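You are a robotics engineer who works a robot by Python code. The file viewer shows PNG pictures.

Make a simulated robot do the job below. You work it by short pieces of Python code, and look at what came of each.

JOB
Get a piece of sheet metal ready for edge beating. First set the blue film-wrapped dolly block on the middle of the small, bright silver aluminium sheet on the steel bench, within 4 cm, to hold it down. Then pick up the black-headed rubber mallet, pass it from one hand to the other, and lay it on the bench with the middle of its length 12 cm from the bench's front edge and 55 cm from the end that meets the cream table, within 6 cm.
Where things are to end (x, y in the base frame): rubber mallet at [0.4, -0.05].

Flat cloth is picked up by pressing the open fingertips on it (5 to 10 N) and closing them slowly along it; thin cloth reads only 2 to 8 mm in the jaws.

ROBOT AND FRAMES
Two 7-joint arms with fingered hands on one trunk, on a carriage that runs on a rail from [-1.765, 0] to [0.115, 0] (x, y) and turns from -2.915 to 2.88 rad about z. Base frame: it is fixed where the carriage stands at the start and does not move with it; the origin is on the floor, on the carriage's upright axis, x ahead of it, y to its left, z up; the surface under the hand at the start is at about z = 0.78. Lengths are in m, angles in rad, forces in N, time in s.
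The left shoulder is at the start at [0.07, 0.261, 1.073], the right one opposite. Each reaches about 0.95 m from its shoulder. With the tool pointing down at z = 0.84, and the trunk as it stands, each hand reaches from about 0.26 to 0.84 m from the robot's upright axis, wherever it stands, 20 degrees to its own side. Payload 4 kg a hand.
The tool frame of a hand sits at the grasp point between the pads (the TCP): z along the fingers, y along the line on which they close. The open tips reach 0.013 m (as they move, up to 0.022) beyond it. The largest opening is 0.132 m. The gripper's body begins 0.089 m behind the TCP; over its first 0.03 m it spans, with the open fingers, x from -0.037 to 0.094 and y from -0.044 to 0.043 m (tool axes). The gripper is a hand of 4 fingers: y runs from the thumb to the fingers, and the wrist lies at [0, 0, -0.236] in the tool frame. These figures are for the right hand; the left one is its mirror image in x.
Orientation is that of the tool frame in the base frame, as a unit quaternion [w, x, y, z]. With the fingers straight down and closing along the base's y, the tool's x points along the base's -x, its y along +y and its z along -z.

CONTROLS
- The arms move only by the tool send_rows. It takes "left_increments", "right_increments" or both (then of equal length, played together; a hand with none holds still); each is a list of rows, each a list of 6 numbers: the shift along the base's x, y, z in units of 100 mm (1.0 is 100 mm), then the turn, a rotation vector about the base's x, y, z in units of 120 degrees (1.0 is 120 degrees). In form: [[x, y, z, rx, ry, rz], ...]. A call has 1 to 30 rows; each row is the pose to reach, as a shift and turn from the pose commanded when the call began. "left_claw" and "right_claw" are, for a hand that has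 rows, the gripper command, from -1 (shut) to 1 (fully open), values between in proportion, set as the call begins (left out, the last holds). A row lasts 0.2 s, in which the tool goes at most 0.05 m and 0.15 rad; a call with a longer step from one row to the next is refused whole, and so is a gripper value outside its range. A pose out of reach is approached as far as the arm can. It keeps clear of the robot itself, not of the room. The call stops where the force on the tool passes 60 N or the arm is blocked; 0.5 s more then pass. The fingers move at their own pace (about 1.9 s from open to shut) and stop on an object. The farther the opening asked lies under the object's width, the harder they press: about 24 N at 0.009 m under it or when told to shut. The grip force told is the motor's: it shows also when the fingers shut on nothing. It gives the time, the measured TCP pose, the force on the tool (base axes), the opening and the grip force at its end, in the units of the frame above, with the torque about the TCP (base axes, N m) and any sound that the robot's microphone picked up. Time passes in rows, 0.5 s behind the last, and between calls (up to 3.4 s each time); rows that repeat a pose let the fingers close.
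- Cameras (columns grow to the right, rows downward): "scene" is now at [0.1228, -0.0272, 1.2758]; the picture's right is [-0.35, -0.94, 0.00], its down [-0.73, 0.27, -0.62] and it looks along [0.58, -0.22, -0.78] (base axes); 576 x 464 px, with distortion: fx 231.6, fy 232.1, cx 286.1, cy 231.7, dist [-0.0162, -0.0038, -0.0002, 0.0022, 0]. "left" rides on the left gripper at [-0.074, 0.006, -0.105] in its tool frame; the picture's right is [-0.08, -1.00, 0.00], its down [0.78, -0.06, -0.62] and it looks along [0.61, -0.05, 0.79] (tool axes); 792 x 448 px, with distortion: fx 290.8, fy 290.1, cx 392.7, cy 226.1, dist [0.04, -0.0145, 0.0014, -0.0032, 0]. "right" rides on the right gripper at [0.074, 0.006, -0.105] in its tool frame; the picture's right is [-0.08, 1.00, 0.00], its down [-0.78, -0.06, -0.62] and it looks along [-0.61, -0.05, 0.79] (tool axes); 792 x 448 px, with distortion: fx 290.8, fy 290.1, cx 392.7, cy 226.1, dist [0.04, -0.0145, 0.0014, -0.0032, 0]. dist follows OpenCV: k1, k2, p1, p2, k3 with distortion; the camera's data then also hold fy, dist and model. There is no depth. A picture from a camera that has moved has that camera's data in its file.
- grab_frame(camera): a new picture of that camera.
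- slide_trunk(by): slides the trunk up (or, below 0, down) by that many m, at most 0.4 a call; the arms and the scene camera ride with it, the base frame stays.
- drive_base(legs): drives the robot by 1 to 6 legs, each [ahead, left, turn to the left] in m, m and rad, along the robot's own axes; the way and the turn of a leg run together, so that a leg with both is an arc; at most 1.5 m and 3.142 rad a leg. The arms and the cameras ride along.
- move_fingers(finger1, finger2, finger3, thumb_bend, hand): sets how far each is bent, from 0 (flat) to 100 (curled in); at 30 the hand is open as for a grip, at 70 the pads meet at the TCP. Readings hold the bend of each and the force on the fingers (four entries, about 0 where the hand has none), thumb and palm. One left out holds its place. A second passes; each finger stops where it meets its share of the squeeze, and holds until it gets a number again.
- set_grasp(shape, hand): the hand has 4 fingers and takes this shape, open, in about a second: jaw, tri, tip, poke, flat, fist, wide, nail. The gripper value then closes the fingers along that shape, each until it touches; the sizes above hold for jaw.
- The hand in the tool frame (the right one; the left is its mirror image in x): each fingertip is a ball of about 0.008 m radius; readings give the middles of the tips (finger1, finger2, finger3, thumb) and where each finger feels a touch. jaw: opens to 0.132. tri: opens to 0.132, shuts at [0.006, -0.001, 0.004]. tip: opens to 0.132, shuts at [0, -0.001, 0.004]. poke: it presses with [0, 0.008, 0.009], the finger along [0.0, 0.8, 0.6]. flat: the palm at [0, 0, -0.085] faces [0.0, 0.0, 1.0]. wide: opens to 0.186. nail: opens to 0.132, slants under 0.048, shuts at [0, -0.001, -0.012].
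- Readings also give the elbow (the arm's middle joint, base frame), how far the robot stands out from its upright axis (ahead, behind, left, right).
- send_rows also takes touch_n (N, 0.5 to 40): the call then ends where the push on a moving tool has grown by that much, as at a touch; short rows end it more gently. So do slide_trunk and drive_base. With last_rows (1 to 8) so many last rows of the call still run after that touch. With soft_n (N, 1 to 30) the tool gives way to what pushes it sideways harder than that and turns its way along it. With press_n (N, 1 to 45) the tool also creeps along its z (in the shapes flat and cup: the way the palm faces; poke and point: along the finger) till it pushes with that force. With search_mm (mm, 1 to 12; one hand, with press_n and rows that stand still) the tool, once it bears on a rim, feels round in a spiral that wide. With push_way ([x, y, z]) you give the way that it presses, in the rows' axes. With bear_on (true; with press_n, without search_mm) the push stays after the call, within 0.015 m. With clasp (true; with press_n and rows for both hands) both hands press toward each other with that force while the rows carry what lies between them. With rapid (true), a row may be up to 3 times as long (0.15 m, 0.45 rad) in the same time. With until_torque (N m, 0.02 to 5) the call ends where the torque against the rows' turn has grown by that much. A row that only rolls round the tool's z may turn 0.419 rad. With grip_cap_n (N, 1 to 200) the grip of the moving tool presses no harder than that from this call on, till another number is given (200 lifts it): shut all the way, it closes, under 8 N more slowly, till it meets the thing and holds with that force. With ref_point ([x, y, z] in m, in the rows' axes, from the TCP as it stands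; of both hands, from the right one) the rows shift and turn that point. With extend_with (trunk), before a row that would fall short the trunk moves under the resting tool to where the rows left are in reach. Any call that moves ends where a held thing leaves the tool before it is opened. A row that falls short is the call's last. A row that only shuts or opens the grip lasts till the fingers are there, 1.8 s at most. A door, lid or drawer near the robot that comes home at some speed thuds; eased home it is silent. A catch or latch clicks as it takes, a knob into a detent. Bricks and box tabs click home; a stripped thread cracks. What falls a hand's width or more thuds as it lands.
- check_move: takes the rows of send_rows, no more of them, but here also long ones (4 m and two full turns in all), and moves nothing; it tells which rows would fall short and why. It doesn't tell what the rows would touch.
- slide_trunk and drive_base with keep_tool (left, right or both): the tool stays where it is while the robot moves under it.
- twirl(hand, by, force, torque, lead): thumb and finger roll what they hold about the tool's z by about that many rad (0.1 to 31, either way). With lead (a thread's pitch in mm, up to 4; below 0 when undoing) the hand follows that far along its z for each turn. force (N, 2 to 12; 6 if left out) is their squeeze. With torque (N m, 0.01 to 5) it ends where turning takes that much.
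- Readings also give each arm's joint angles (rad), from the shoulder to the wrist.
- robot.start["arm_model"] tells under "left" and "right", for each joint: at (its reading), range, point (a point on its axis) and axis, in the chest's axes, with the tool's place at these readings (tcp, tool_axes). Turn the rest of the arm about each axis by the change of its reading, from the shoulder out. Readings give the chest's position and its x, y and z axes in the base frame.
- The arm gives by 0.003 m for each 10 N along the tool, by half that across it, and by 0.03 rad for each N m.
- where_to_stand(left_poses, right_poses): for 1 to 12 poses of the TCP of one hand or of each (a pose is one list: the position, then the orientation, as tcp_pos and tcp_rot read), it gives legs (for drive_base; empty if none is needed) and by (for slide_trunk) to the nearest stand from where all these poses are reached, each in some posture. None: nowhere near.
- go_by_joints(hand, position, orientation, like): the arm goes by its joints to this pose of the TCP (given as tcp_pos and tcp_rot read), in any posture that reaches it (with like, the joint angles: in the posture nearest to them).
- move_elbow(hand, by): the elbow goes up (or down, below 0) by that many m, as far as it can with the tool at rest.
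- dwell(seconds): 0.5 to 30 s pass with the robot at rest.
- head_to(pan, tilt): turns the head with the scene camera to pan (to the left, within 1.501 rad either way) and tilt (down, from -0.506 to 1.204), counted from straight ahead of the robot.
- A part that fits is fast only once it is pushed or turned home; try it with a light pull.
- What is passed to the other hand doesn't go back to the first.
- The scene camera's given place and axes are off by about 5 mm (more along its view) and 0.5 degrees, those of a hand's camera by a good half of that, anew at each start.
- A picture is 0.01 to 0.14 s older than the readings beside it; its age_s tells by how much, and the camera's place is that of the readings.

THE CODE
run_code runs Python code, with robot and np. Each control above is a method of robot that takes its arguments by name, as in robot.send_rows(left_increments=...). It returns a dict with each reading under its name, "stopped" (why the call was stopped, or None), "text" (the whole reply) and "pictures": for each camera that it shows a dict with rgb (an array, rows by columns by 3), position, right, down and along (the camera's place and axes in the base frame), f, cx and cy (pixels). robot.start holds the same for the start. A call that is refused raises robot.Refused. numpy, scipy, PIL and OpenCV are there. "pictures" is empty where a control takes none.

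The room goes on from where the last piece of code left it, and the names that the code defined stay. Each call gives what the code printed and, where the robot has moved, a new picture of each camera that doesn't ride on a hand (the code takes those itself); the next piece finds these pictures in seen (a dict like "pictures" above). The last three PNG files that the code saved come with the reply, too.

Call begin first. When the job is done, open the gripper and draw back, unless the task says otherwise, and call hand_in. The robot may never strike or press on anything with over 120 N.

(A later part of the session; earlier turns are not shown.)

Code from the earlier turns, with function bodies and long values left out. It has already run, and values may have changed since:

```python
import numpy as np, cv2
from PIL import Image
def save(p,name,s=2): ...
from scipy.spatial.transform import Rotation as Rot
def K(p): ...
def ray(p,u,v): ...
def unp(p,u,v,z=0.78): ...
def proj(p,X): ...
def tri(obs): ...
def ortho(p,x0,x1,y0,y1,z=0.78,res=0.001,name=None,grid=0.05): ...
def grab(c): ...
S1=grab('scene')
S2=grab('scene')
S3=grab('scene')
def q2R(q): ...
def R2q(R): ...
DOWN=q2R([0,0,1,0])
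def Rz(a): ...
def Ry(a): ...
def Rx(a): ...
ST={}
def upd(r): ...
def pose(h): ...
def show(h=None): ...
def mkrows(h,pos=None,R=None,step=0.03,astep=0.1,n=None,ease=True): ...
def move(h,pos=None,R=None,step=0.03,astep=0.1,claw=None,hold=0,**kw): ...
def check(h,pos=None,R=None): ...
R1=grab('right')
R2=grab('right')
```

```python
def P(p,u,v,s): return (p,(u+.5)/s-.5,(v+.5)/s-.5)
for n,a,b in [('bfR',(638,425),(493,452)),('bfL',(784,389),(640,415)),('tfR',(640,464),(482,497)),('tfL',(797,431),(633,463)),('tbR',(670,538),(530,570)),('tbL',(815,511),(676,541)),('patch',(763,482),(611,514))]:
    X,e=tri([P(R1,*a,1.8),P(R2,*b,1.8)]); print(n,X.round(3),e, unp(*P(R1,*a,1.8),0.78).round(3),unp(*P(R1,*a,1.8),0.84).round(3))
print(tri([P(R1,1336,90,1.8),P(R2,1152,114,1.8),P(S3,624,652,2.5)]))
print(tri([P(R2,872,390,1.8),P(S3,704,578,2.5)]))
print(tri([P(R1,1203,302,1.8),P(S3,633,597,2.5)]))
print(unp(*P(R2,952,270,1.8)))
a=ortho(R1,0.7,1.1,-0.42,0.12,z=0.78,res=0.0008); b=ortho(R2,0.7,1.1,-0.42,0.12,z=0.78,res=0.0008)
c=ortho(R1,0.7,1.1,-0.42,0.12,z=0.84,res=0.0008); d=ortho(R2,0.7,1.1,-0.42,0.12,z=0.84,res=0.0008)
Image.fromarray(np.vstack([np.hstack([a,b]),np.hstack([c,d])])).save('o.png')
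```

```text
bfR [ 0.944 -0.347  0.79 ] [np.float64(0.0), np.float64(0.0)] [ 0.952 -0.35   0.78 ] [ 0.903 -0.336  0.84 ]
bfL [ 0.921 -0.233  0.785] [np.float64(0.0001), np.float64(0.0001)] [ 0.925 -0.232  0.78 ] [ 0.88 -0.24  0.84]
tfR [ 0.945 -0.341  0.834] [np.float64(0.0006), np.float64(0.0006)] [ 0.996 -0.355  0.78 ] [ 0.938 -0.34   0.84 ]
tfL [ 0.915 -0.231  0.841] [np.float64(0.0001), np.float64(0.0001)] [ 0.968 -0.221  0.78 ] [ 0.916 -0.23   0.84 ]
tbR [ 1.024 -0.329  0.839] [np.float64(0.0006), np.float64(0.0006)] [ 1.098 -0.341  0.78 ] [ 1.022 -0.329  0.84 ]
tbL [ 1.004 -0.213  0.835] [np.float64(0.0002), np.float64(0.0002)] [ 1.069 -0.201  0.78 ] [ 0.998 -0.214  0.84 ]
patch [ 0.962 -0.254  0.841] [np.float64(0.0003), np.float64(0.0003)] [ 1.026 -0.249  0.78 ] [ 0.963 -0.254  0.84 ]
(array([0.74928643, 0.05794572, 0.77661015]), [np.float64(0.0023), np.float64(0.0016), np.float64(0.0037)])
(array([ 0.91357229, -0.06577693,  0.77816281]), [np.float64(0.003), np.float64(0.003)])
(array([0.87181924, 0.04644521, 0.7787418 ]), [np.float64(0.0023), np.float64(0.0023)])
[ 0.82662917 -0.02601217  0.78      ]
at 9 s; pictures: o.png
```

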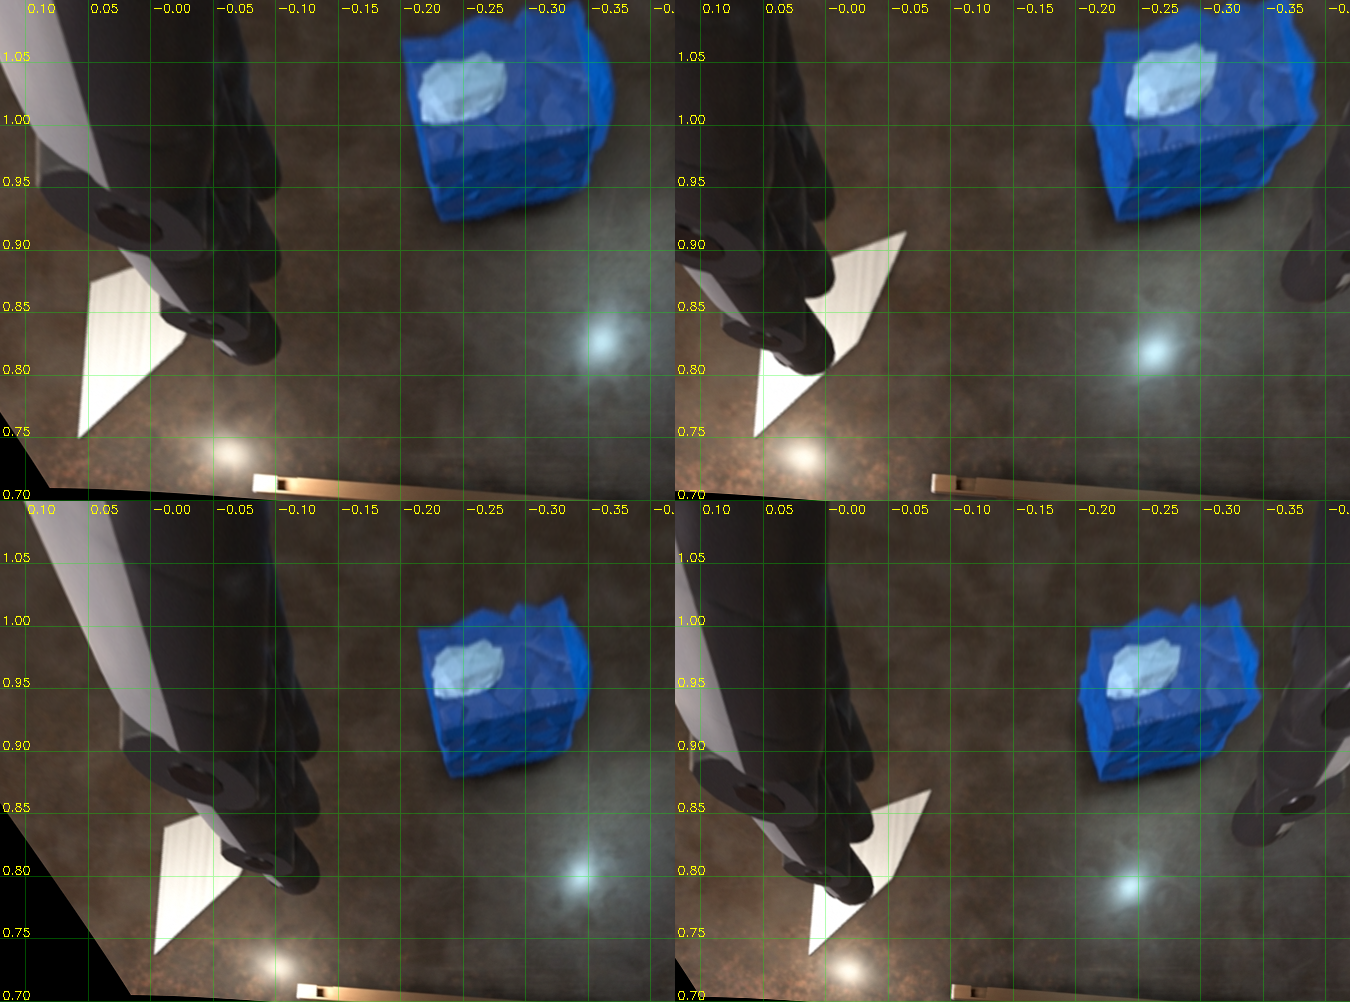

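```python
move('right',[0.70,-0.30,1.0],DOWN); show('right')
r=upd(robot.drive_base(legs=[[0.10,0,0],[0,0,0.95]],keep_tool='right')); print(r['text'])
upd(robot.head_to(pan=-1.0,tilt=0.65)); 
```

```text
right pos [0.701, -0.3015, 1.0009] rot [0.002, -0.001, 1.0, -0.002] F [0.0, 0.1, -0.8] M [0.01, 0.02, -0.02] w 0.1319 gf 0.1 ff [0.0, 0.0, 0.0, 0.0, 0.0, 0.1] q [2.04, 0.469, -2.183, 0.798, -1.016, 1.602, 1.777] el [0.3839, -0.4082, 1.2102]
stopped None t 11.8 base [-0.0017, 0.0012, -0.0] chest [-0.0006, -0.0, 1.0711]
time_s: 18.1
left_tcp_pos: [0.5948, 0.452, 1.012]
left_tcp_rot: [0.0, -0.214, 0.977, 0.0]
left_ft_force: [-1.3, -0.4, -0.2]
left_moment: [0.0, 0.01, 0.0]
left_gripper_width: 0.1319
left_finger_force: 0.1
left_shape: jaw
left_bend: [30.0, 30.0, 30.0, 30.0]
left_finger forces: [0.0, 0.0, 0.0, 0.0, 0.0, 0.1]
left_fingertips: [[-0.0231, 0.0735, 0.005], [-0.0004, 0.075, 0.0041], [0.0232, 0.0739, 0.005], [0.0003, -0.0759, 0.0036]]
left_joint angles: [1.721, 0.492, -1.306, 1.107, -1.6, 1.93, -0.946]
left_elbow: [0.2983, 0.5445, 1.1315]
right_tcp_pos: [0.7015, -0.2999, 1.0012]
right_tcp_rot: [0.002, -0.005, 1.0, -0.002]
right_ft_force: [-0.3, -0.8, -0.4]
right_moment: [-0.03, 0.02, 0.02]
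right_gripper_width: 0.1319
right_finger_force: 0.1
right_shape: jaw
right_bend: [30.0, 30.0, 30.0, 30.0]
right_finger forces: [0.0, 0.0, 0.1, 0.0, 0.0, 0.0]
right_fingertips: [[0.023, 0.0742, 0.0049], [0.0003, 0.0737, 0.0049], [-0.0236, 0.0745, 0.0054], [0.0002, -0.0753, 0.0041]]
right_joint angles: [2.574, 1.436, -2.218, 1.682, -1.415, 1.904, 2.225]
right_elbow: [0.4759, -0.5141, 1.1288]
trunk travel left (down, up): [-0.55, 0.39]
robot x, y, heading: [0.1005, -0.001, 0.429]
stands out: [0.739, 1.934, 0.981, 0.69]
chest position: [0.0989, 0.0001, 1.0725]
chest axes: [[0.9076, 0.4199, 0.0], [-0.4199, 0.9076, 0.0001], [0.0, -0.0001, 1.0]]
head pan, tilt: [-0.101, 0.6]
cut short: leg 2
at 20 s; pictures: scene
```

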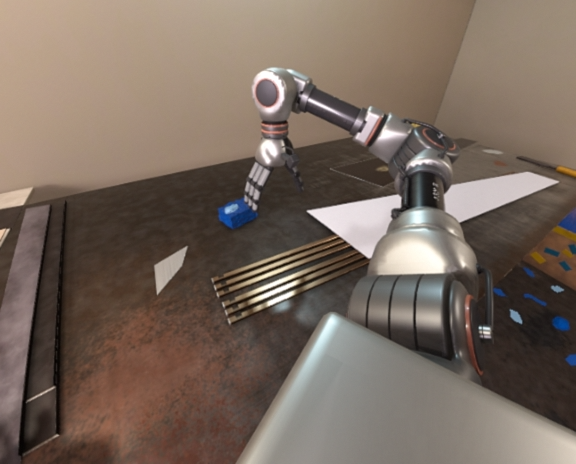

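```python
print(r['stopped'])
RB=Rz(103)*DOWN
check('right',[0.85,-0.28,0.98],RB)
check('right',[0.97,-0.278,0.90],RB)
check('right',[0.97,-0.278,0.81],RB)
w=robot.where_to_stand(right_poses=[[0.97,-0.278,0.80]+R2q(RB),[0.97,-0.278,0.92]+R2q(RB),[0.84,0.0,0.81]+R2q(RB)]); print(w['text'])
```

```text
None
every row is in reach
right fingertips at the last pose, as now bent (base frame): [[0.783, -0.317, 0.975], [0.778, -0.295, 0.976], [0.773, -0.273, 0.976], [0.924, -0.262, 0.976]]
every row is in reach
right fingertips at the last pose, as now bent (base frame): [[0.903, -0.315, 0.895], [0.898, -0.293, 0.896], [0.893, -0.271, 0.896], [1.044, -0.26, 0.896]]
every row is in reach
right fingertips at the last pose, as now bent (base frame): [[0.903, -0.315, 0.805], [0.898, -0.293, 0.806], [0.893, -0.271, 0.806], [1.044, -0.26, 0.806]]
legs: [[0.0, 0.0, 0.524]]
by: 0.0
at 20 s; pictures: scene
```

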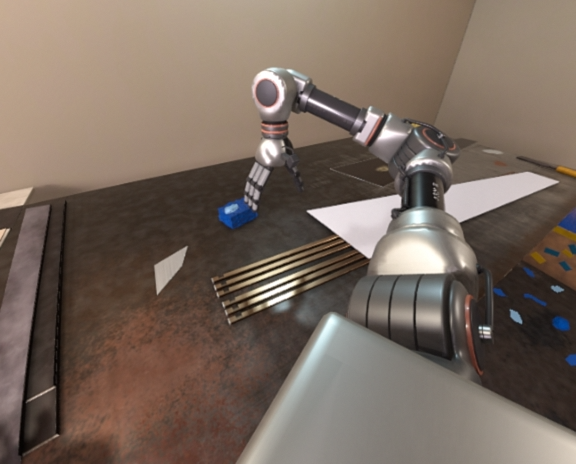

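```python
move('right',[0.88,-0.28,0.98],RB); show('right')
r=upd(robot.drive_base(legs=[[0,0,0.45]],keep_tool='right')); print(r['text'][-400:]); show()
```

```text
right pos [0.8807, -0.2796, 0.9811] rot [0.0, 0.781, -0.624, 0.0] F [0.1, -0.4, 0.5] M [-0.02, -0.03, 0.02] w 0.1319 gf 0.2 ff [0.0, 0.1, 0.0, 0.1, 0.0, 0.0] q [2.115, 1.028, -2.101, 0.937, -1.321, 1.688, 0.061] el [0.5735, -0.4066, 1.1713]
stopped None t 23.8 base [0.1005, -0.001, 0.429] chest [0.0988, 0.0002, 1.0725]
es: [2.475, 1.529, -2.065, 1.155, -1.71, 1.957, 0.079]
right_elbow: [0.5959, -0.4072, 1.0955]
trunk travel left (down, up): [-0.549, 0.391]
robot x, y, heading: [0.0999, -0.0024, 0.714]
stands out: [0.739, 1.645, 1.454, 0.834]
chest position: [0.099, 0.0001, 1.0721]
chest axes: [[0.7543, 0.6565, -0.0001], [-0.6565, 0.7543, 0.0001], [0.0001, 0.0, 1.0]]
head pan, tilt: [-1.0, 0.651]
cut short: leg 1
left pos [0.4502, 0.5707, 1.0108] rot [-0.001, -0.349, 0.937, 0.0] F [1.0, 0.1, -0.3] M [-0.01, 0.01, -0.02] w 0.1319 gf 0.1 ff [0.0, 0.0, 0.0, 0.0, 0.0, 0.0] q [1.721, 0.492, -1.306, 1.105, -1.6, 1.93, -0.946] el [0.1358, 0.5771, 1.133]
right pos [0.8785, -0.2815, 0.9806] rot [0.0, 0.783, -0.622, 0.0] F [0.5, -0.1, 0.8] M [-0.02, 0.01, 0.01] w 0.1319 gf 0.0 ff [0.0, 0.0, 0.1, 0.1, 0.0, 0.0] q [2.475, 1.529, -2.065, 1.155, -1.71, 1.957, 0.079] el [0.5959, -0.4072, 1.0955]
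stopped None t 26.7 base [0.0999, -0.0024, 0.714] chest [0.099, 0.0001, 1.0721]
at 27 s; pictures: scene
```

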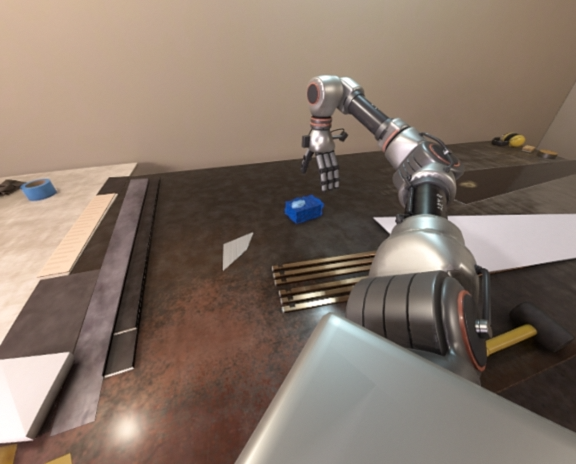

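```python
move('right',[0.975,-0.31,0.93],RB); show('right')
R3=grab('right'); save(R3,'r3.png',1.8)
move('right',[0.97,-0.278,0.89],RB); show('right')
R4=grab('right'); save(R4,'r4.png',1.8)
c=ortho(R3,0.87,1.07,-0.38,-0.18,z=0.838,res=0.0004,grid=0.02); d=ortho(R4,0.87,1.07,-0.38,-0.18,z=0.838,res=0.0004,grid=0.02)
Image.fromarray(np.hstack([c,d])).save('o.png')
```

```text
right pos [0.9761, -0.3079, 0.9292] rot [0.0, 0.782, -0.623, -0.003] F [-0.4, 0.4, -0.3] M [0.0, -0.01, -0.02] w 0.1319 gf 0.0 ff [0.0, 0.0, 0.0, 0.0, 0.1, 0.0] q [2.098, 1.262, -2.126, 0.539, -1.447, 1.681, -0.271] el [0.6495, -0.327, 1.1284]
stopped None t 27.9 base [0.1, -0.0025, 0.714] chest [0.0991, 0.0003, 1.0721]
right pos [0.97, -0.2796, 0.8897] rot [0.0, 0.783, -0.622, 0.001] F [0.1, 0.3, -0.1] M [0.0, 0.01, 0.01] w 0.1319 gf 0.0 ff [0.0, 0.0, 0.0, 0.0, 0.0, 0.0] q [2.035, 1.309, -2.114, 0.705, -1.426, 1.599, -0.145] el [0.6445, -0.3392, 1.1127]
stopped None t 28.6 base [0.0999, -0.0025, 0.714] chest [0.099, 0.0002, 1.0721]
at 29 s; pictures: scene, r3.png, r4.png, o.png
```

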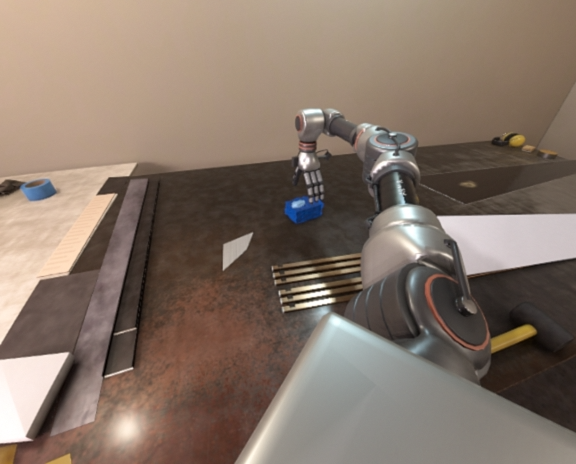

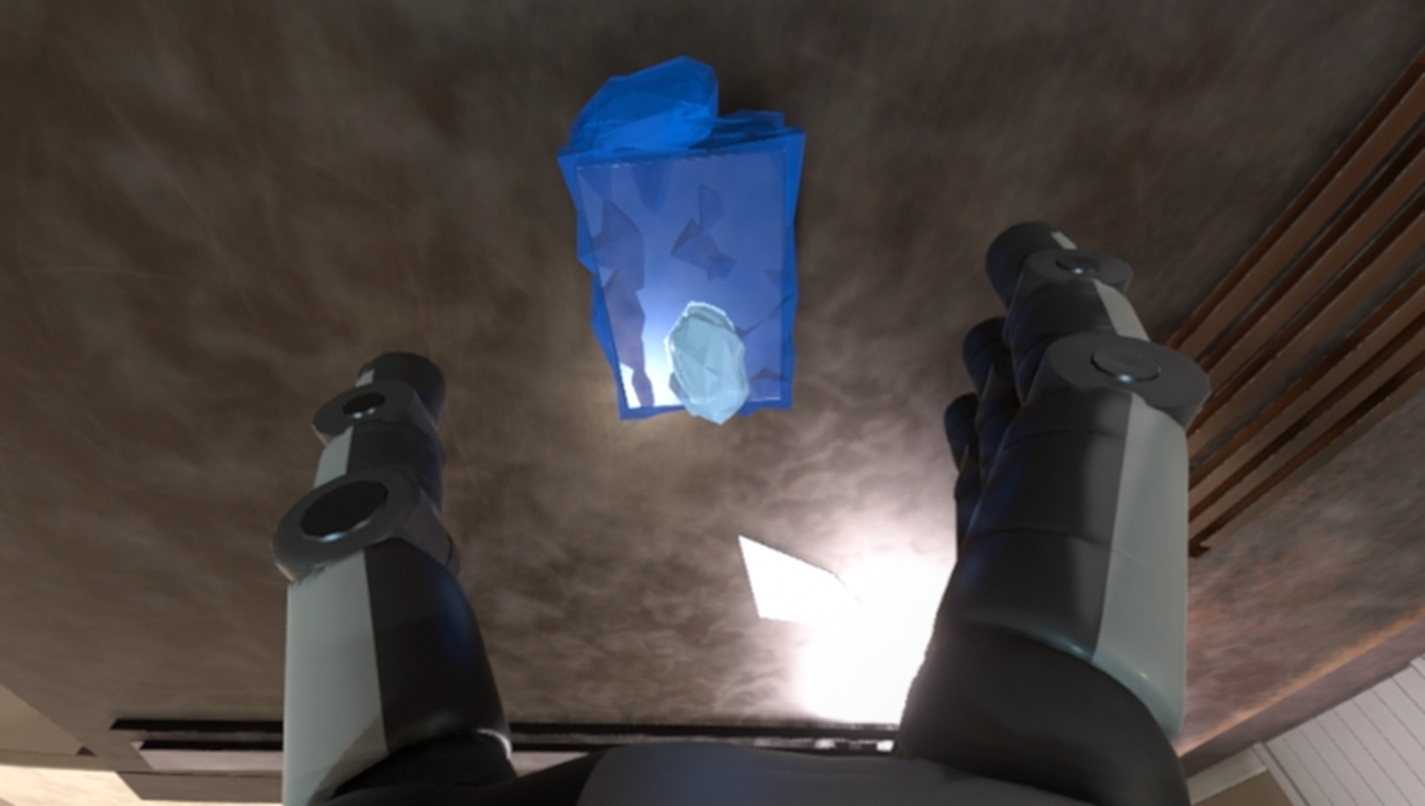

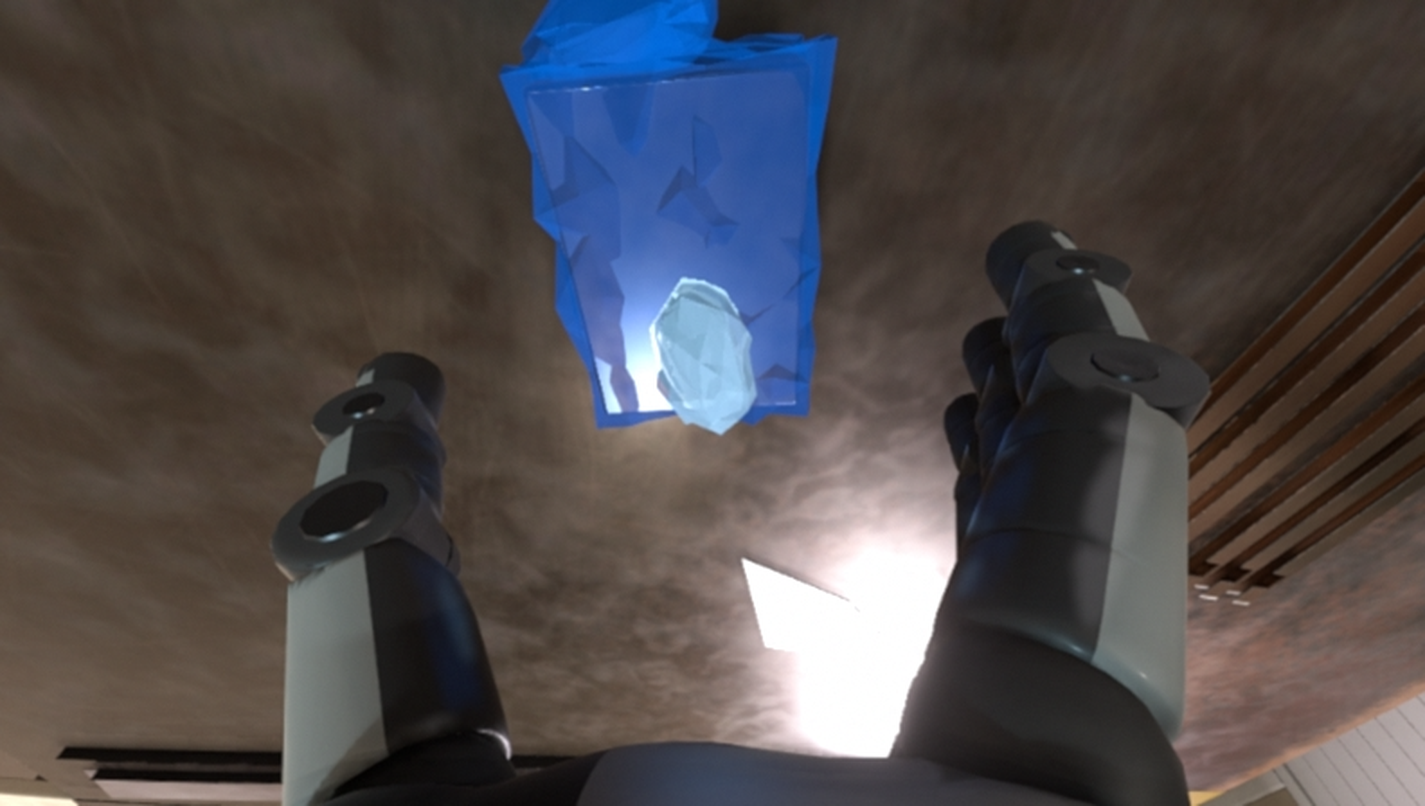

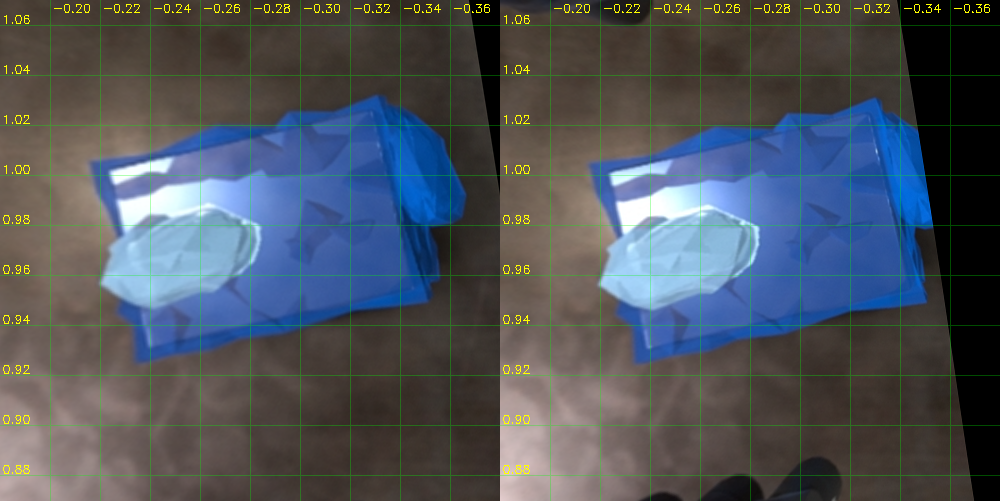

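```python
move('right',[0.975,-0.282,0.87],RB)
move('right',[0.975,-0.282,0.808],RB,step=0.01,touch_n=6); show('right')
def grip(h,c,n=10,**kw):
    r=upd(robot.send_rows(**{h+'_increments':[[0,0,0,0,0,0]]*n,h+'_claw':c},**kw)); return r
r=grip('right',-1,12); print(r['text'])
R5=grab('right'); save(R5,'r5.png',1.5)
```

```text
right pos [0.974, -0.2818, 0.8096] rot [-0.001, 0.783, -0.623, 0.0] F [0.2, -0.4, 0.1] M [0.0, -0.01, 0.02] w 0.1319 gf 0.1 ff [0.0, 0.0, 0.1, 0.1, 0.0, 0.0] q [1.799, 1.306, -2.1, 0.682, -1.29, 1.424, -0.169] el [0.6501, -0.3337, 1.0845]
stopped None t 32.2 base [0.0999, -0.0025, 0.714] chest [0.099, 0.0001, 1.0721]
time_s: 36.9
left_tcp_pos: [0.4501, 0.5708, 1.0108]
left_tcp_rot: [-0.001, -0.349, 0.937, 0.0]
left_ft_force: [-0.3, -0.1, 0.4]
left_mean force: [-0.08, 0.06, -0.06]
left_moment: [-0.01, -0.01, -0.01]
left_gripper_width: 0.1319
left_finger_force: 0.0
left_shape: jaw
left_bend: [30.0, 30.0, 30.0, 30.0]
left_finger forces: [0.0, 0.0, 0.1, 0.0, 0.0, 0.0]
left_fingertips: [[-0.0231, 0.0735, 0.005], [-0.0004, 0.075, 0.0041], [0.0232, 0.0739, 0.005], [0.0003, -0.0759, 0.0036]]
left_joint angles: [1.721, 0.492, -1.306, 1.105, -1.6, 1.93, -0.946]
left_elbow: [0.1356, 0.5759, 1.1329]
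right_tcp_pos: [0.9741, -0.2825, 0.8092]
right_tcp_rot: [0.001, 0.783, -0.622, -0.002]
right_ft_force: [0.9, 0.6, 0.4]
right_mean force: [-0.16, -0.22, 0.07]
right_moment: [-0.04, 0.1, 0.0]
right_gripper_width: 0.0802
right_finger_force: 24.2
right_shape: jaw
right_bend: [46.0, 46.0, 46.0, 45.0]
right_finger forces: [8.7, 8.7, 8.8, 0.0, 26.3, 0.0]
right_fingertips: [[0.0234, 0.048, 0.005], [-0.0005, 0.0482, 0.0049], [-0.0228, 0.0474, 0.0041], [0.0001, -0.0517, 0.0027]]
right_touch: [[0.0231, 0.0426, 0.0046], [0.0004, 0.0437, 0.0046], [-0.0225, 0.0436, 0.0043], [-0.0004, -0.0459, 0.0024]]
right_joint angles: [1.796, 1.302, -2.101, 0.675, -1.286, 1.428, -0.175]
right_elbow: [0.6506, -0.336, 1.0829]
right joints allow a turn about the tool's z of: [3.142, -2.793]
trunk travel left (down, up): [-0.549, 0.391]
robot x, y, heading: [0.0999, -0.0025, 0.714]
stands out: [0.739, 1.645, 1.454, 0.889]
chest position: [0.099, 0.0001, 1.0721]
chest axes: [[0.7543, 0.6566, 0.0], [-0.6566, 0.7543, 0.0001], [0.0001, 0.0, 1.0]]
head pan, tilt: [-1.0, 0.651]
at 37 s; pictures: scene, r5.png
```

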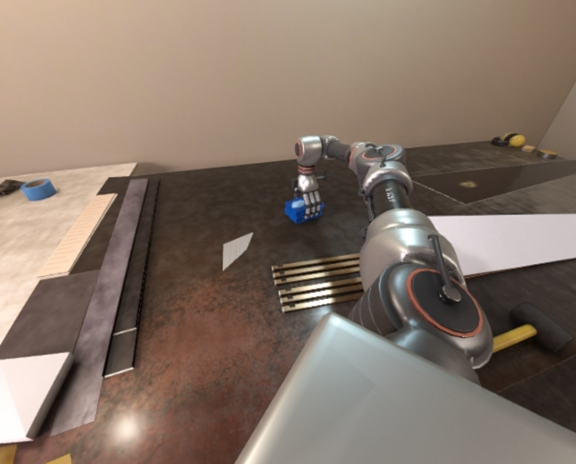

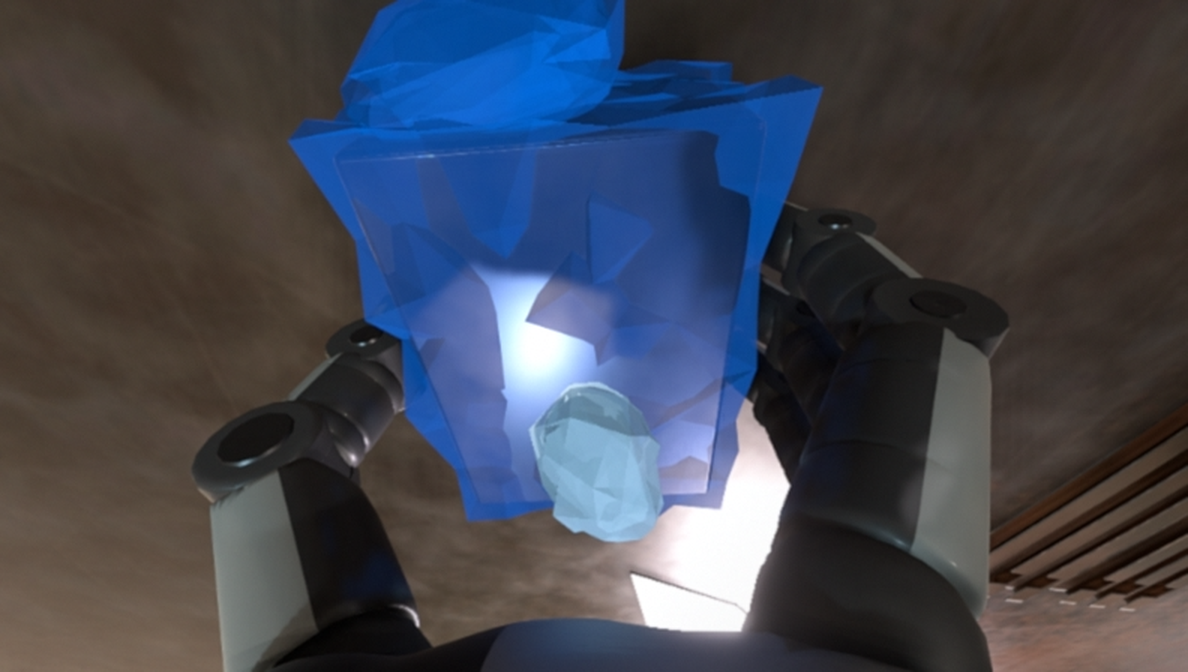

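```python
G0=pose('right')
r=move('right',[0.974,-0.2825,0.83],RB,step=0.004,hold=3); show('right'); print(ST.get('right_mean force'),ST['right_fingertips'],ST.get('right_touch'))
R6=grab('right'); save(R6,'r6.png',1.5)
```

```text
right pos [0.9754, -0.2837, 0.828] rot [0.001, 0.782, -0.623, 0.0] F [-2.7, -1.1, -18.4] M [-0.05, 0.04, 0.0] w 0.0803 gf 24.5 ff [8.5, 8.4, 8.6, 0.1, 22.5, 0.0] q [1.859, 1.311, -2.086, 0.693, -1.346, 1.477, -0.157] el [0.6473, -0.3379, 1.0933]
stopped None t 38.8 base [0.0999, -0.0025, 0.714] chest [0.1021, -0.0018, 1.0717]
[-2.98, -1.61, -19.4] [[0.0234, 0.048, 0.005], [-0.0005, 0.0482, 0.0049], [-0.0228, 0.0474, 0.0041], [0.0004, -0.0521, 0.0047]] [[0.0228, 0.0428, 0.006], [-0.0007, 0.0436, 0.0054], [-0.0239, 0.0437, 0.0062], [0.0001, -0.0458, 0.004]]
at 39 s; pictures: scene, r6.png
```

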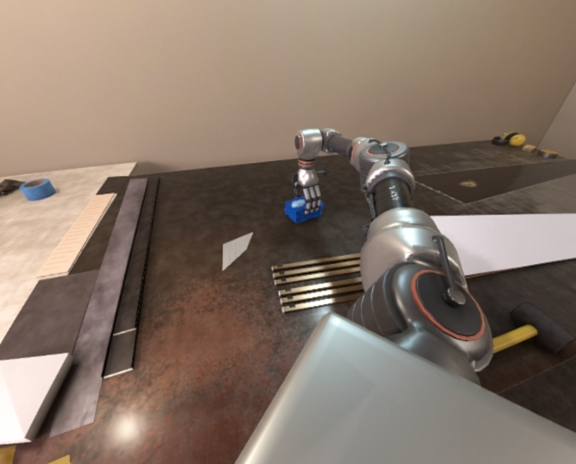

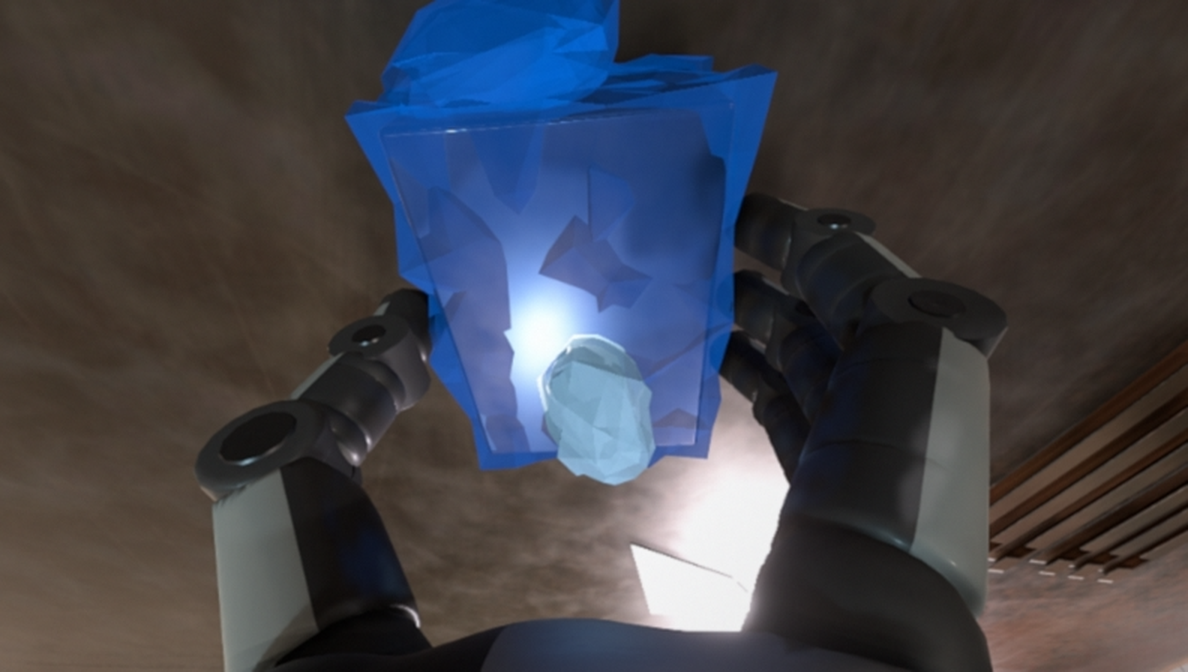

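```python
ims=[ortho(p,0.90,1.06,-0.38,-0.18,z=0.836,res=0.0004,grid=0.02) for p in (R4,R5,R6)]
Image.fromarray(np.hstack(ims)).save('o.png')
r=upd(robot.dwell(seconds=1.0)); print(r['text'])
```

```text
time_s: 39.8
left_tcp_pos: [0.4509, 0.5706, 1.0115]
left_tcp_rot: [-0.002, -0.349, 0.937, 0.0]
left_ft_force: [-0.1, 0.2, -0.5]
left_mean force: [0.05, 0.07, 0.04]
left_moment: [-0.02, -0.02, -0.01]
left_gripper_width: 0.1319
left_finger_force: 0.0
left_shape: jaw
left_bend: [30.0, 30.0, 30.0, 30.0]
left_finger forces: [0.0, 0.0, 0.0, 0.0, 0.2, 0.0]
left_fingertips: [[-0.0231, 0.0735, 0.005], [-0.0004, 0.075, 0.0041], [0.0232, 0.0739, 0.005], [0.0003, -0.0759, 0.0036]]
left_joint angles: [1.721, 0.492, -1.306, 1.105, -1.6, 1.93, -0.946]
left_elbow: [0.1392, 0.5779, 1.1328]
right_tcp_pos: [0.9754, -0.2836, 0.8279]
right_tcp_rot: [0.001, 0.782, -0.623, 0.0]
right_ft_force: [-2.6, -2.5, -18.3]
right_mean force: [-3.05, -1.94, -17.86]
right_moment: [-0.02, 0.1, -0.05]
right_gripper_width: 0.0803
right_finger_force: 24.5
right_shape: jaw
right_bend: [46.0, 46.0, 46.0, 45.0]
right_finger forces: [8.5, 8.4, 8.6, 0.1, 22.4, 0.0]
right_fingertips: [[0.0234, 0.048, 0.005], [-0.0005, 0.0482, 0.0049], [-0.0228, 0.0474, 0.0041], [0.0004, -0.0521, 0.0047]]
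right_touch: [[0.0229, 0.0434, 0.0067], [-0.0007, 0.0435, 0.0054], [-0.023, 0.0433, 0.0057], [-0.0007, -0.0455, 0.0044]]
right_joint angles: [1.859, 1.311, -2.086, 0.691, -1.346, 1.477, -0.157]
right_elbow: [0.6473, -0.3379, 1.0933]
trunk travel left (down, up): [-0.549, 0.391]
robot x, y, heading: [0.0999, -0.0025, 0.714]
stands out: [0.74, 1.645, 1.454, 0.888]
chest position: [0.102, -0.0018, 1.0716]
chest axes: [[0.7543, 0.6566, -0.001], [-0.6566, 0.7543, 0.0023], [0.0023, -0.0011, 1.0]]
head pan, tilt: [-1.0, 0.651]
at 40 s; pictures: scene, o.png
```

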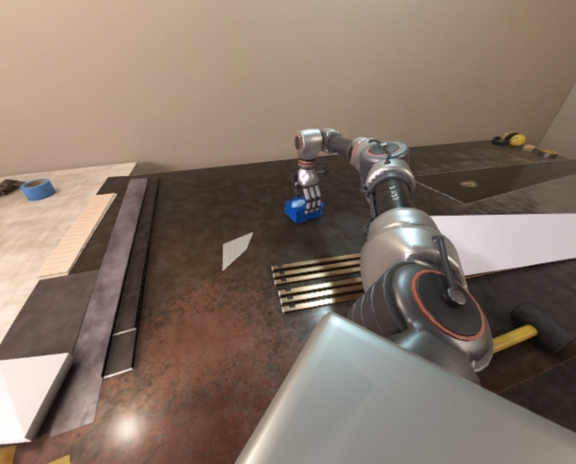

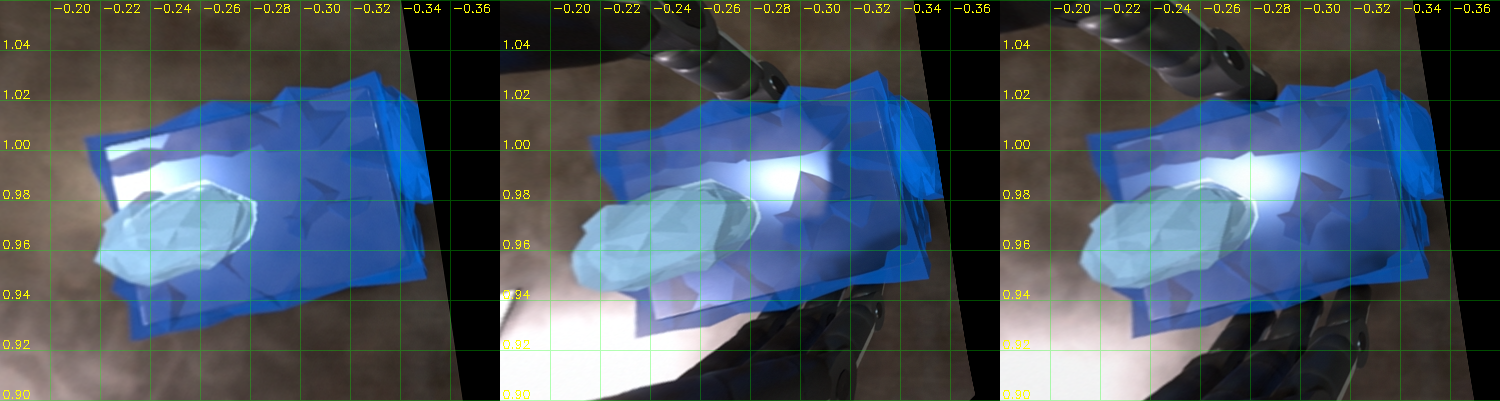

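```python
move('right',[0.975,-0.2825,0.8235],RB,step=0.002); show('right')
grip('right',0.7,5); show('right')
move('right',[0.976,-0.283,0.802],RB,step=0.005,touch_n=5); show('right')
grip('right',-1,8); show('right'); print(ST['right_bend'],ST['right_fingertips'],ST.get('right_touch'))
r=upd(robot.move_fingers(finger1=100,finger2=100,finger3=100,thumb_bend=100,hand='right')); show('right'); print(ST['right_bend'],ST['right_fingertips'],ST.get('right_touch'))
r=upd(robot.dwell(seconds=1.5)); show('right'); print(ST['right_bend'],ST['right_fingertips'],ST.get('right_touch'))
```

```text
right pos [0.9749, -0.2822, 0.8286] rot [0.0, 0.782, -0.624, 0.0] F [0.6, -2.6, -9.1] M [-0.04, 0.14, -0.04] w 0.0799 gf 24.1 ff [8.0, 8.0, 8.0, 0.1, 24.1, 0.0] q [1.855, 1.312, -2.084, 0.695, -1.344, 1.471, -0.155] el [0.6473, -0.3379, 1.0933]
stopped None t 40.6 base [0.1, -0.0025, 0.714] chest [0.1014, -0.0016, 1.0724]
right pos [0.9722, -0.2818, 0.8334] rot [-0.001, 0.782, -0.623, 0.001] F [0.7, 0.4, -0.1] M [-0.02, 0.03, 0.0] w 0.1127 gf 0.1 ff [0.1, 0.1, 0.1, 0.0, 0.1, 0.0] q [1.866, 1.321, -2.079, 0.71, -1.358, 1.477, -0.148] el [0.6454, -0.3419, 1.0894]
stopped None t 44.2 base [0.0999, -0.0025, 0.714] chest [0.0993, -0.0004, 1.0735]
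right pos [0.978, -0.2815, 0.7941] rot [-0.001, 0.782, -0.624, 0.001] F [0.4, -0.5, 0.1] M [0.0, 0.02, -0.02] w 0.1128 gf 0.1 ff [0.1, 0.0, 0.2, 0.0, 0.1, 0.0] q [1.733, 1.293, -2.073, 0.658, -1.269, 1.393, -0.182] el [0.6515, -0.3313, 1.0763]
stopped None t 46.0 base [0.0999, -0.0025, 0.714] chest [0.0994, -0.0003, 1.0735]
right pos [0.9777, -0.2816, 0.7946] rot [0.001, 0.782, -0.624, 0.001] F [-0.6, -1.0, 1.0] M [-0.03, 0.13, -0.02] w 0.082 gf 24.0 ff [8.0, 7.5, 8.3, 0.1, 22.3, 0.0] q [1.733, 1.292, -2.073, 0.654, -1.269, 1.398, -0.183] el [0.6509, -0.3259, 1.0803]
stopped None t 49.2 base [0.0999, -0.0025, 0.714] chest [0.0992, -0.0004, 1.0735]
[45.0, 45.0, 45.0, 46.0] [[0.0226, 0.0501, 0.0052], [-0.0006, 0.0497, 0.0053], [-0.0232, 0.0499, 0.0058], [0.0003, -0.0499, 0.0041]] [[0.0229, 0.0446, 0.0061], [0.0002, 0.0452, 0.0055], [-0.0242, 0.0445, 0.0053], [-0.0001, -0.0441, 0.0032]]
right pos [0.9772, -0.2824, 0.7951] rot [0.0, 0.782, -0.624, 0.002] F [-1.8, -0.9, 1.8] M [0.01, 0.04, -0.02] w 0.0877 gf 19.4 ff [7.2, 7.0, 6.7, 0.0, 19.0, 0.1] q [1.735, 1.293, -2.073, 0.66, -1.271, 1.395, -0.182] el [0.6489, -0.33, 1.0791]
stopped None t 50.3 base [0.0999, -0.0025, 0.714] chest [0.0991, -0.0004, 1.0735]
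[45.0, 45.0, 45.0, 46.0] [[0.0233, 0.0485, 0.0053], [-0.0006, 0.0497, 0.0053], [-0.0232, 0.0499, 0.0058], [0.0, -0.0504, 0.0044]] [[0.0219, 0.0443, 0.0063], [-0.0003, 0.0446, 0.0053], [-0.0224, 0.0435, 0.005], [-0.0002, -0.0438, 0.003]]
right pos [0.9774, -0.2823, 0.7951] rot [0.0, 0.782, -0.623, 0.002] F [-0.2, 0.5, 1.4] M [-0.03, 0.04, -0.01] w 0.0877 gf 20.1 ff [7.2, 6.9, 6.5, 0.0, 19.3, 0.0] q [1.735, 1.293, -2.073, 0.658, -1.271, 1.395, -0.182] el [0.6516, -0.3276, 1.0782]
stopped None t 51.8 base [0.0999, -0.0025, 0.714] chest [0.0991, -0.0004, 1.0735]
[45.0, 45.0, 45.0, 46.0] [[0.0233, 0.0485, 0.0053], [-0.0004, 0.049, 0.0041], [-0.0232, 0.0499, 0.0058], [0.0, -0.0504, 0.0044]] [[0.0229, 0.0436, 0.0061], [0.0001, 0.0433, 0.0059], [-0.0233, 0.0434, 0.0049], [0.0, -0.043, 0.0035]]
at 52 s; pictures: scene
```

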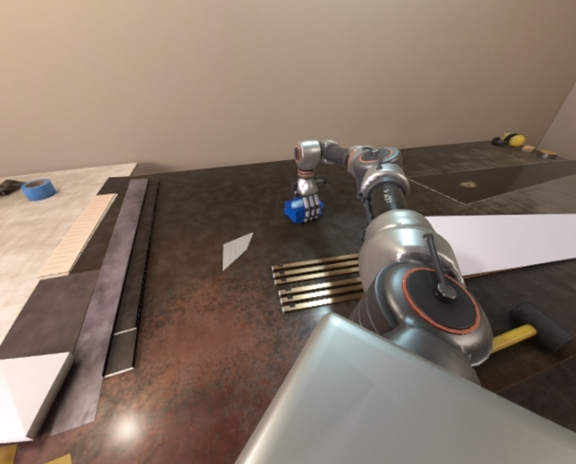

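```python
def Rfrom(z,y):
    z=np.array(z,float);z/=np.linalg.norm(z);y=np.array(y,float);y-=z*(y@z);y/=np.linalg.norm(y)
    return Rot.from_matrix(np.stack([np.cross(y,z),y,z],1))
def twohand(c,yaw=0,tilt=48,off=0.031,sy=1):
    Z=Rz(yaw); s,cc=np.sin(np.radians(tilt)),np.cos(np.radians(tilt))
    RR=Z*Rfrom([0,s,-cc],[sy,0,0]); RL=Z*Rfrom([0,-s,-cc],[sy,0,0])
    return (np.array(c)+Z.apply([0,off,0]),RL),(np.array(c)+Z.apply([0,-off,0]),RR)
for sy in (1,-1):
    (pl,RL),(pr,RR)=twohand([0.835,-0.15,0.81],yaw=-5,sy=sy)
    print(sy,'cam L',(pl+RL.apply([-0.074,0,-0.105])).round(3),'cam R',(pr+RR.apply([0.074,0,-0.105])).round(3))
    (pl2,RL2),(pr2,RR2)=twohand([0.84,0.0,0.81],yaw=-5,sy=sy)
    w=robot.where_to_stand(left_poses=[list(pl)+R2q(RL),list(pl2)+R2q(RL2)],right_poses=[list(pr)+R2q(RR),list(pr2)+R2q(RR2)]); print(w['text'])
AM=robot.start['arm_model']
def fk(h,q):
    m=AM[h]; T=np.eye(4); pts=[]
    for i in range(7):
        ax=np.array(m['axis'][i]);ax=ax/np.linalg.norm(ax);pt=np.array(m['point'][i])
        pts.append((T@np.r_[pt,1])[:3])
        Rm=Rot.from_rotvec(ax*(q[i]-m['at'][i])).as_matrix();A=np.eye(4);A[:3,:3]=Rm;A[:3,3]=pt-Rm@pt;T=T@A
    return (T@np.r_[m['tcp'],1])[:3],T[:3,:3]@np.array(m['tool_axes']).T,pts
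from scipy.optimize import least_squares
def chestT(x=None,hd=None,z=None):
    if x is None: return np.array(ST['chest position']),np.array(ST['chest axes']).T
    return np.array([x,0,z]),Rot.from_euler('z',hd).as_matrix()
def ik(h,p,R,ch=None,q0=None,n=1,reg=0.003,seed=0):
    c,C=ch if ch is not None else chestT()
    pc=C.T@(np.array(p)-c);Rc=C.T@R.as_matrix();rg=np.array(AM[h]['range']);rng=np.random.default_rng(seed);out=[]
    for k in range(n):
        s=np.array(q0 if q0 is not None else ST[h+'_joint angles']) if k==0 else rng.uniform(rg[:,0],rg[:,1])
        s=np.clip(s,rg[:,0]+1e-3,rg[:,1]-1e-3)
        def f(q):
            a,b,_=fk(h,q);return np.r_[a-pc,0.3*Rot.from_matrix(b@Rc.T).as_rotvec(),reg*(q-s)*0.1]
        o=least_squares(f,s,bounds=(rg[:,0],rg[:,1]))
        e=np.linalg.norm(o.fun[:6]);mg=np.min(np.minimum(o.x-rg[:,0],rg[:,1]-o.x))
        out.append((round(e,4),round(mg,2),o.x.round(2),(C@fk(h,o.x)[2][3]+c).round(3)))
    return out
print(fk('right',ST['right_joint angles'])[0], chestT()[1].T@(np.array(ST['right_tcp_pos'])-chestT()[0]))
for sy in (1,-1):
  for c in ([0.835,-0.15,0.81],[0.84,0,0.81]):
    (pl,RL),(pr,RR)=twohand(c,yaw=-3,sy=sy)
    ch=chestT(0.113,-0.06,1.07)
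    print(sy,c,'L',ik('left',pl,RL,ch,q0=AM['left']['at'])[0]); print('   R',ik('right',pr,RR,ch,q0=AM['right']['at'])[0])
```

```text
1 cam L [ 0.84  -0.091  0.935] cam R [ 0.83  -0.209  0.935]
legs: None
by: None
-1 cam L [0.849 0.008 0.825] cam R [ 0.821 -0.308  0.825]
legs: None
by: None
[ 0.4772155  -0.78960927 -0.27758218] [ 0.47735047 -0.78930111 -0.27857566]
1 [0.835, -0.15, 0.81] L (np.float64(0.0), np.float64(0.08), array([ 1.24,  0.02, -1.02,  0.48, -1.38,  1.24, -2.93]), array([0.554, 0.216, 0.963]))
   R (np.float64(0.0), np.float64(0.0), array([ 1.5 ,  0.46, -2.03,  0.76, -0.33,  1.15,  3.  ]), array([ 0.502, -0.427,  1.033]))
1 [0.84, 0, 0.81] L (np.float64(0.0), np.float64(0.03), array([ 1.16,  0.32, -0.96,  0.7 , -1.35,  1.36, -2.97]), array([0.543, 0.328, 0.943]))
   R (np.float64(0.0), np.float64(0.0), array([ 1.62,  0.2 , -2.36,  0.84,  0.05,  0.92,  3.  ]), array([ 0.534, -0.339,  1.066]))
-1 [0.835, -0.15, 0.81] L (np.float64(0.0), np.float64(0.43), array([ 1.25,  0.03, -1.08,  0.48, -1.33,  1.22,  0.21]), array([0.555, 0.217, 0.965]))
   R (np.float64(0.0), np.float64(0.58), array([ 1.19,  0.39, -1.01,  0.62, -1.27,  1.43,  0.05]), array([ 0.495, -0.402,  0.954]))
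-1 [0.84, 0, 0.81] L (np.float64(0.0), np.float64(0.67), array([ 1.19,  0.34, -1.07,  0.7 , -1.25,  1.32,  0.16]), array([0.544, 0.334, 0.951]))
   R (np.float64(0.0), np.float64(0.57), array([ 1.21,  0.17, -1.05,  0.61, -1.33,  1.28,  0.21]), array([ 0.518, -0.322,  0.953]))
at 52 s; pictures: scene
```

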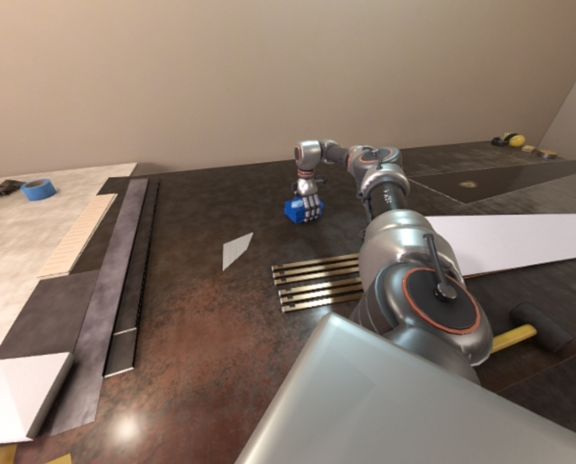

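```python
def rel(h,d=(0,0,0),rv=(0,0,0),n=None,step=0.01,hold=0,claw=None,**kw):
    d=np.array(d,float);rv=np.array(rv,float)
    if n is None: n=int(max(1,np.ceil(np.linalg.norm(d)/step),np.ceil(np.linalg.norm(rv)/0.08)))
    rows=[list(map(float,np.r_[d*10*t,rv*t/(2*np.pi/3)])) for t in np.arange(1,n+1)/n]
    rows+= [rows[-1]]*hold
    hs=['left','right'] if h=='both' else [h]
    a={}
    for hh in hs:
        a[hh+'_increments']=rows
        if claw is not None: a[hh+'_claw']=claw
    r=upd(robot.send_rows(**a,**kw))
    if r['stopped']: print('STOP',r['stopped'])
    return r
def sh(h):
    print(h,ST[h+'_tcp_pos'],'F',ST[h+'_ft_force'],'mean',ST.get(h+'_mean force'),'M',ST[h+'_moment'],'w',ST[h+'_gripper_width'],'ff',ST[h+'_finger forces'])
grip('right',0.6,4)
rel('right',[0,0,0.006],hold=2); sh('right')
grip('right',-1,7); sh('right')
u=np.array([-0.141,0.133,0]);u/=np.linalg.norm(u)
for i in range(2):
    rel('right',u*0.012,n=4,hold=2); sh('right')
rel('right',[0,0,0.005],n=2,hold=2); sh('right')
for i in range(2):
    rel('right',u*0.012,n=4,hold=2); sh('right')
R7=grab('right'); save(R7,'r7.png',1.2)
```

```text
right [0.9775, -0.2805, 0.8004] F [-0.6, -0.1, -0.3] mean [-0.09, 0.0, -0.08] M [-0.03, 0.01, -0.01] w 0.1068 ff [0.0, 0.0, 0.0, 0.0, 0.1, 0.0]
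right [0.9774, -0.2806, 0.8002] F [0.5, 0.2, -0.3] mean [-0.45, -0.38, 0.08] M [-0.09, 0.18, -0.03] w 0.081 ff [9.0, 9.1, 9.0, 0.1, 27.0, 0.0]
right [0.9693, -0.2756, 0.7985] F [4.0, -5.9, 0.2] mean [5.85, -6.74, -0.03] M [-0.04, 0.15, -0.03] w 0.0803 ff [8.2, 8.3, 8.1, 0.0, 27.7, 0.0]
right [0.9602, -0.2665, 0.7995] F [3.7, -4.6, -0.2] mean [4.71, -6.29, 0.12] M [-0.04, 0.21, -0.04] w 0.0802 ff [8.5, 8.4, 8.4, 0.0, 27.7, 0.0]
right [0.9601, -0.2662, 0.7996] F [0.5, -0.5, -11.6] mean [0.21, -1.27, -9.78] M [-0.04, 0.21, 0.0] w 0.0803 ff [8.7, 8.8, 8.7, 0.0, 26.5, 0.1]
right [0.9524, -0.2585, 0.7999] F [3.1, -4.3, -11.5] mean [4.39, -4.45, -10.06] M [-0.02, 0.2, -0.01] w 0.0802 ff [8.3, 8.5, 8.3, 0.0, 27.1, 0.1]
right [0.944, -0.2505, 0.7996] F [2.9, -4.3, -8.3] mean [4.49, -4.48, -10.35] M [-0.03, 0.26, 0.02] w 0.0802 ff [8.2, 8.5, 8.4, 0.1, 27.1, 0.0]
at 64 s; pictures: scene, r7.png
```

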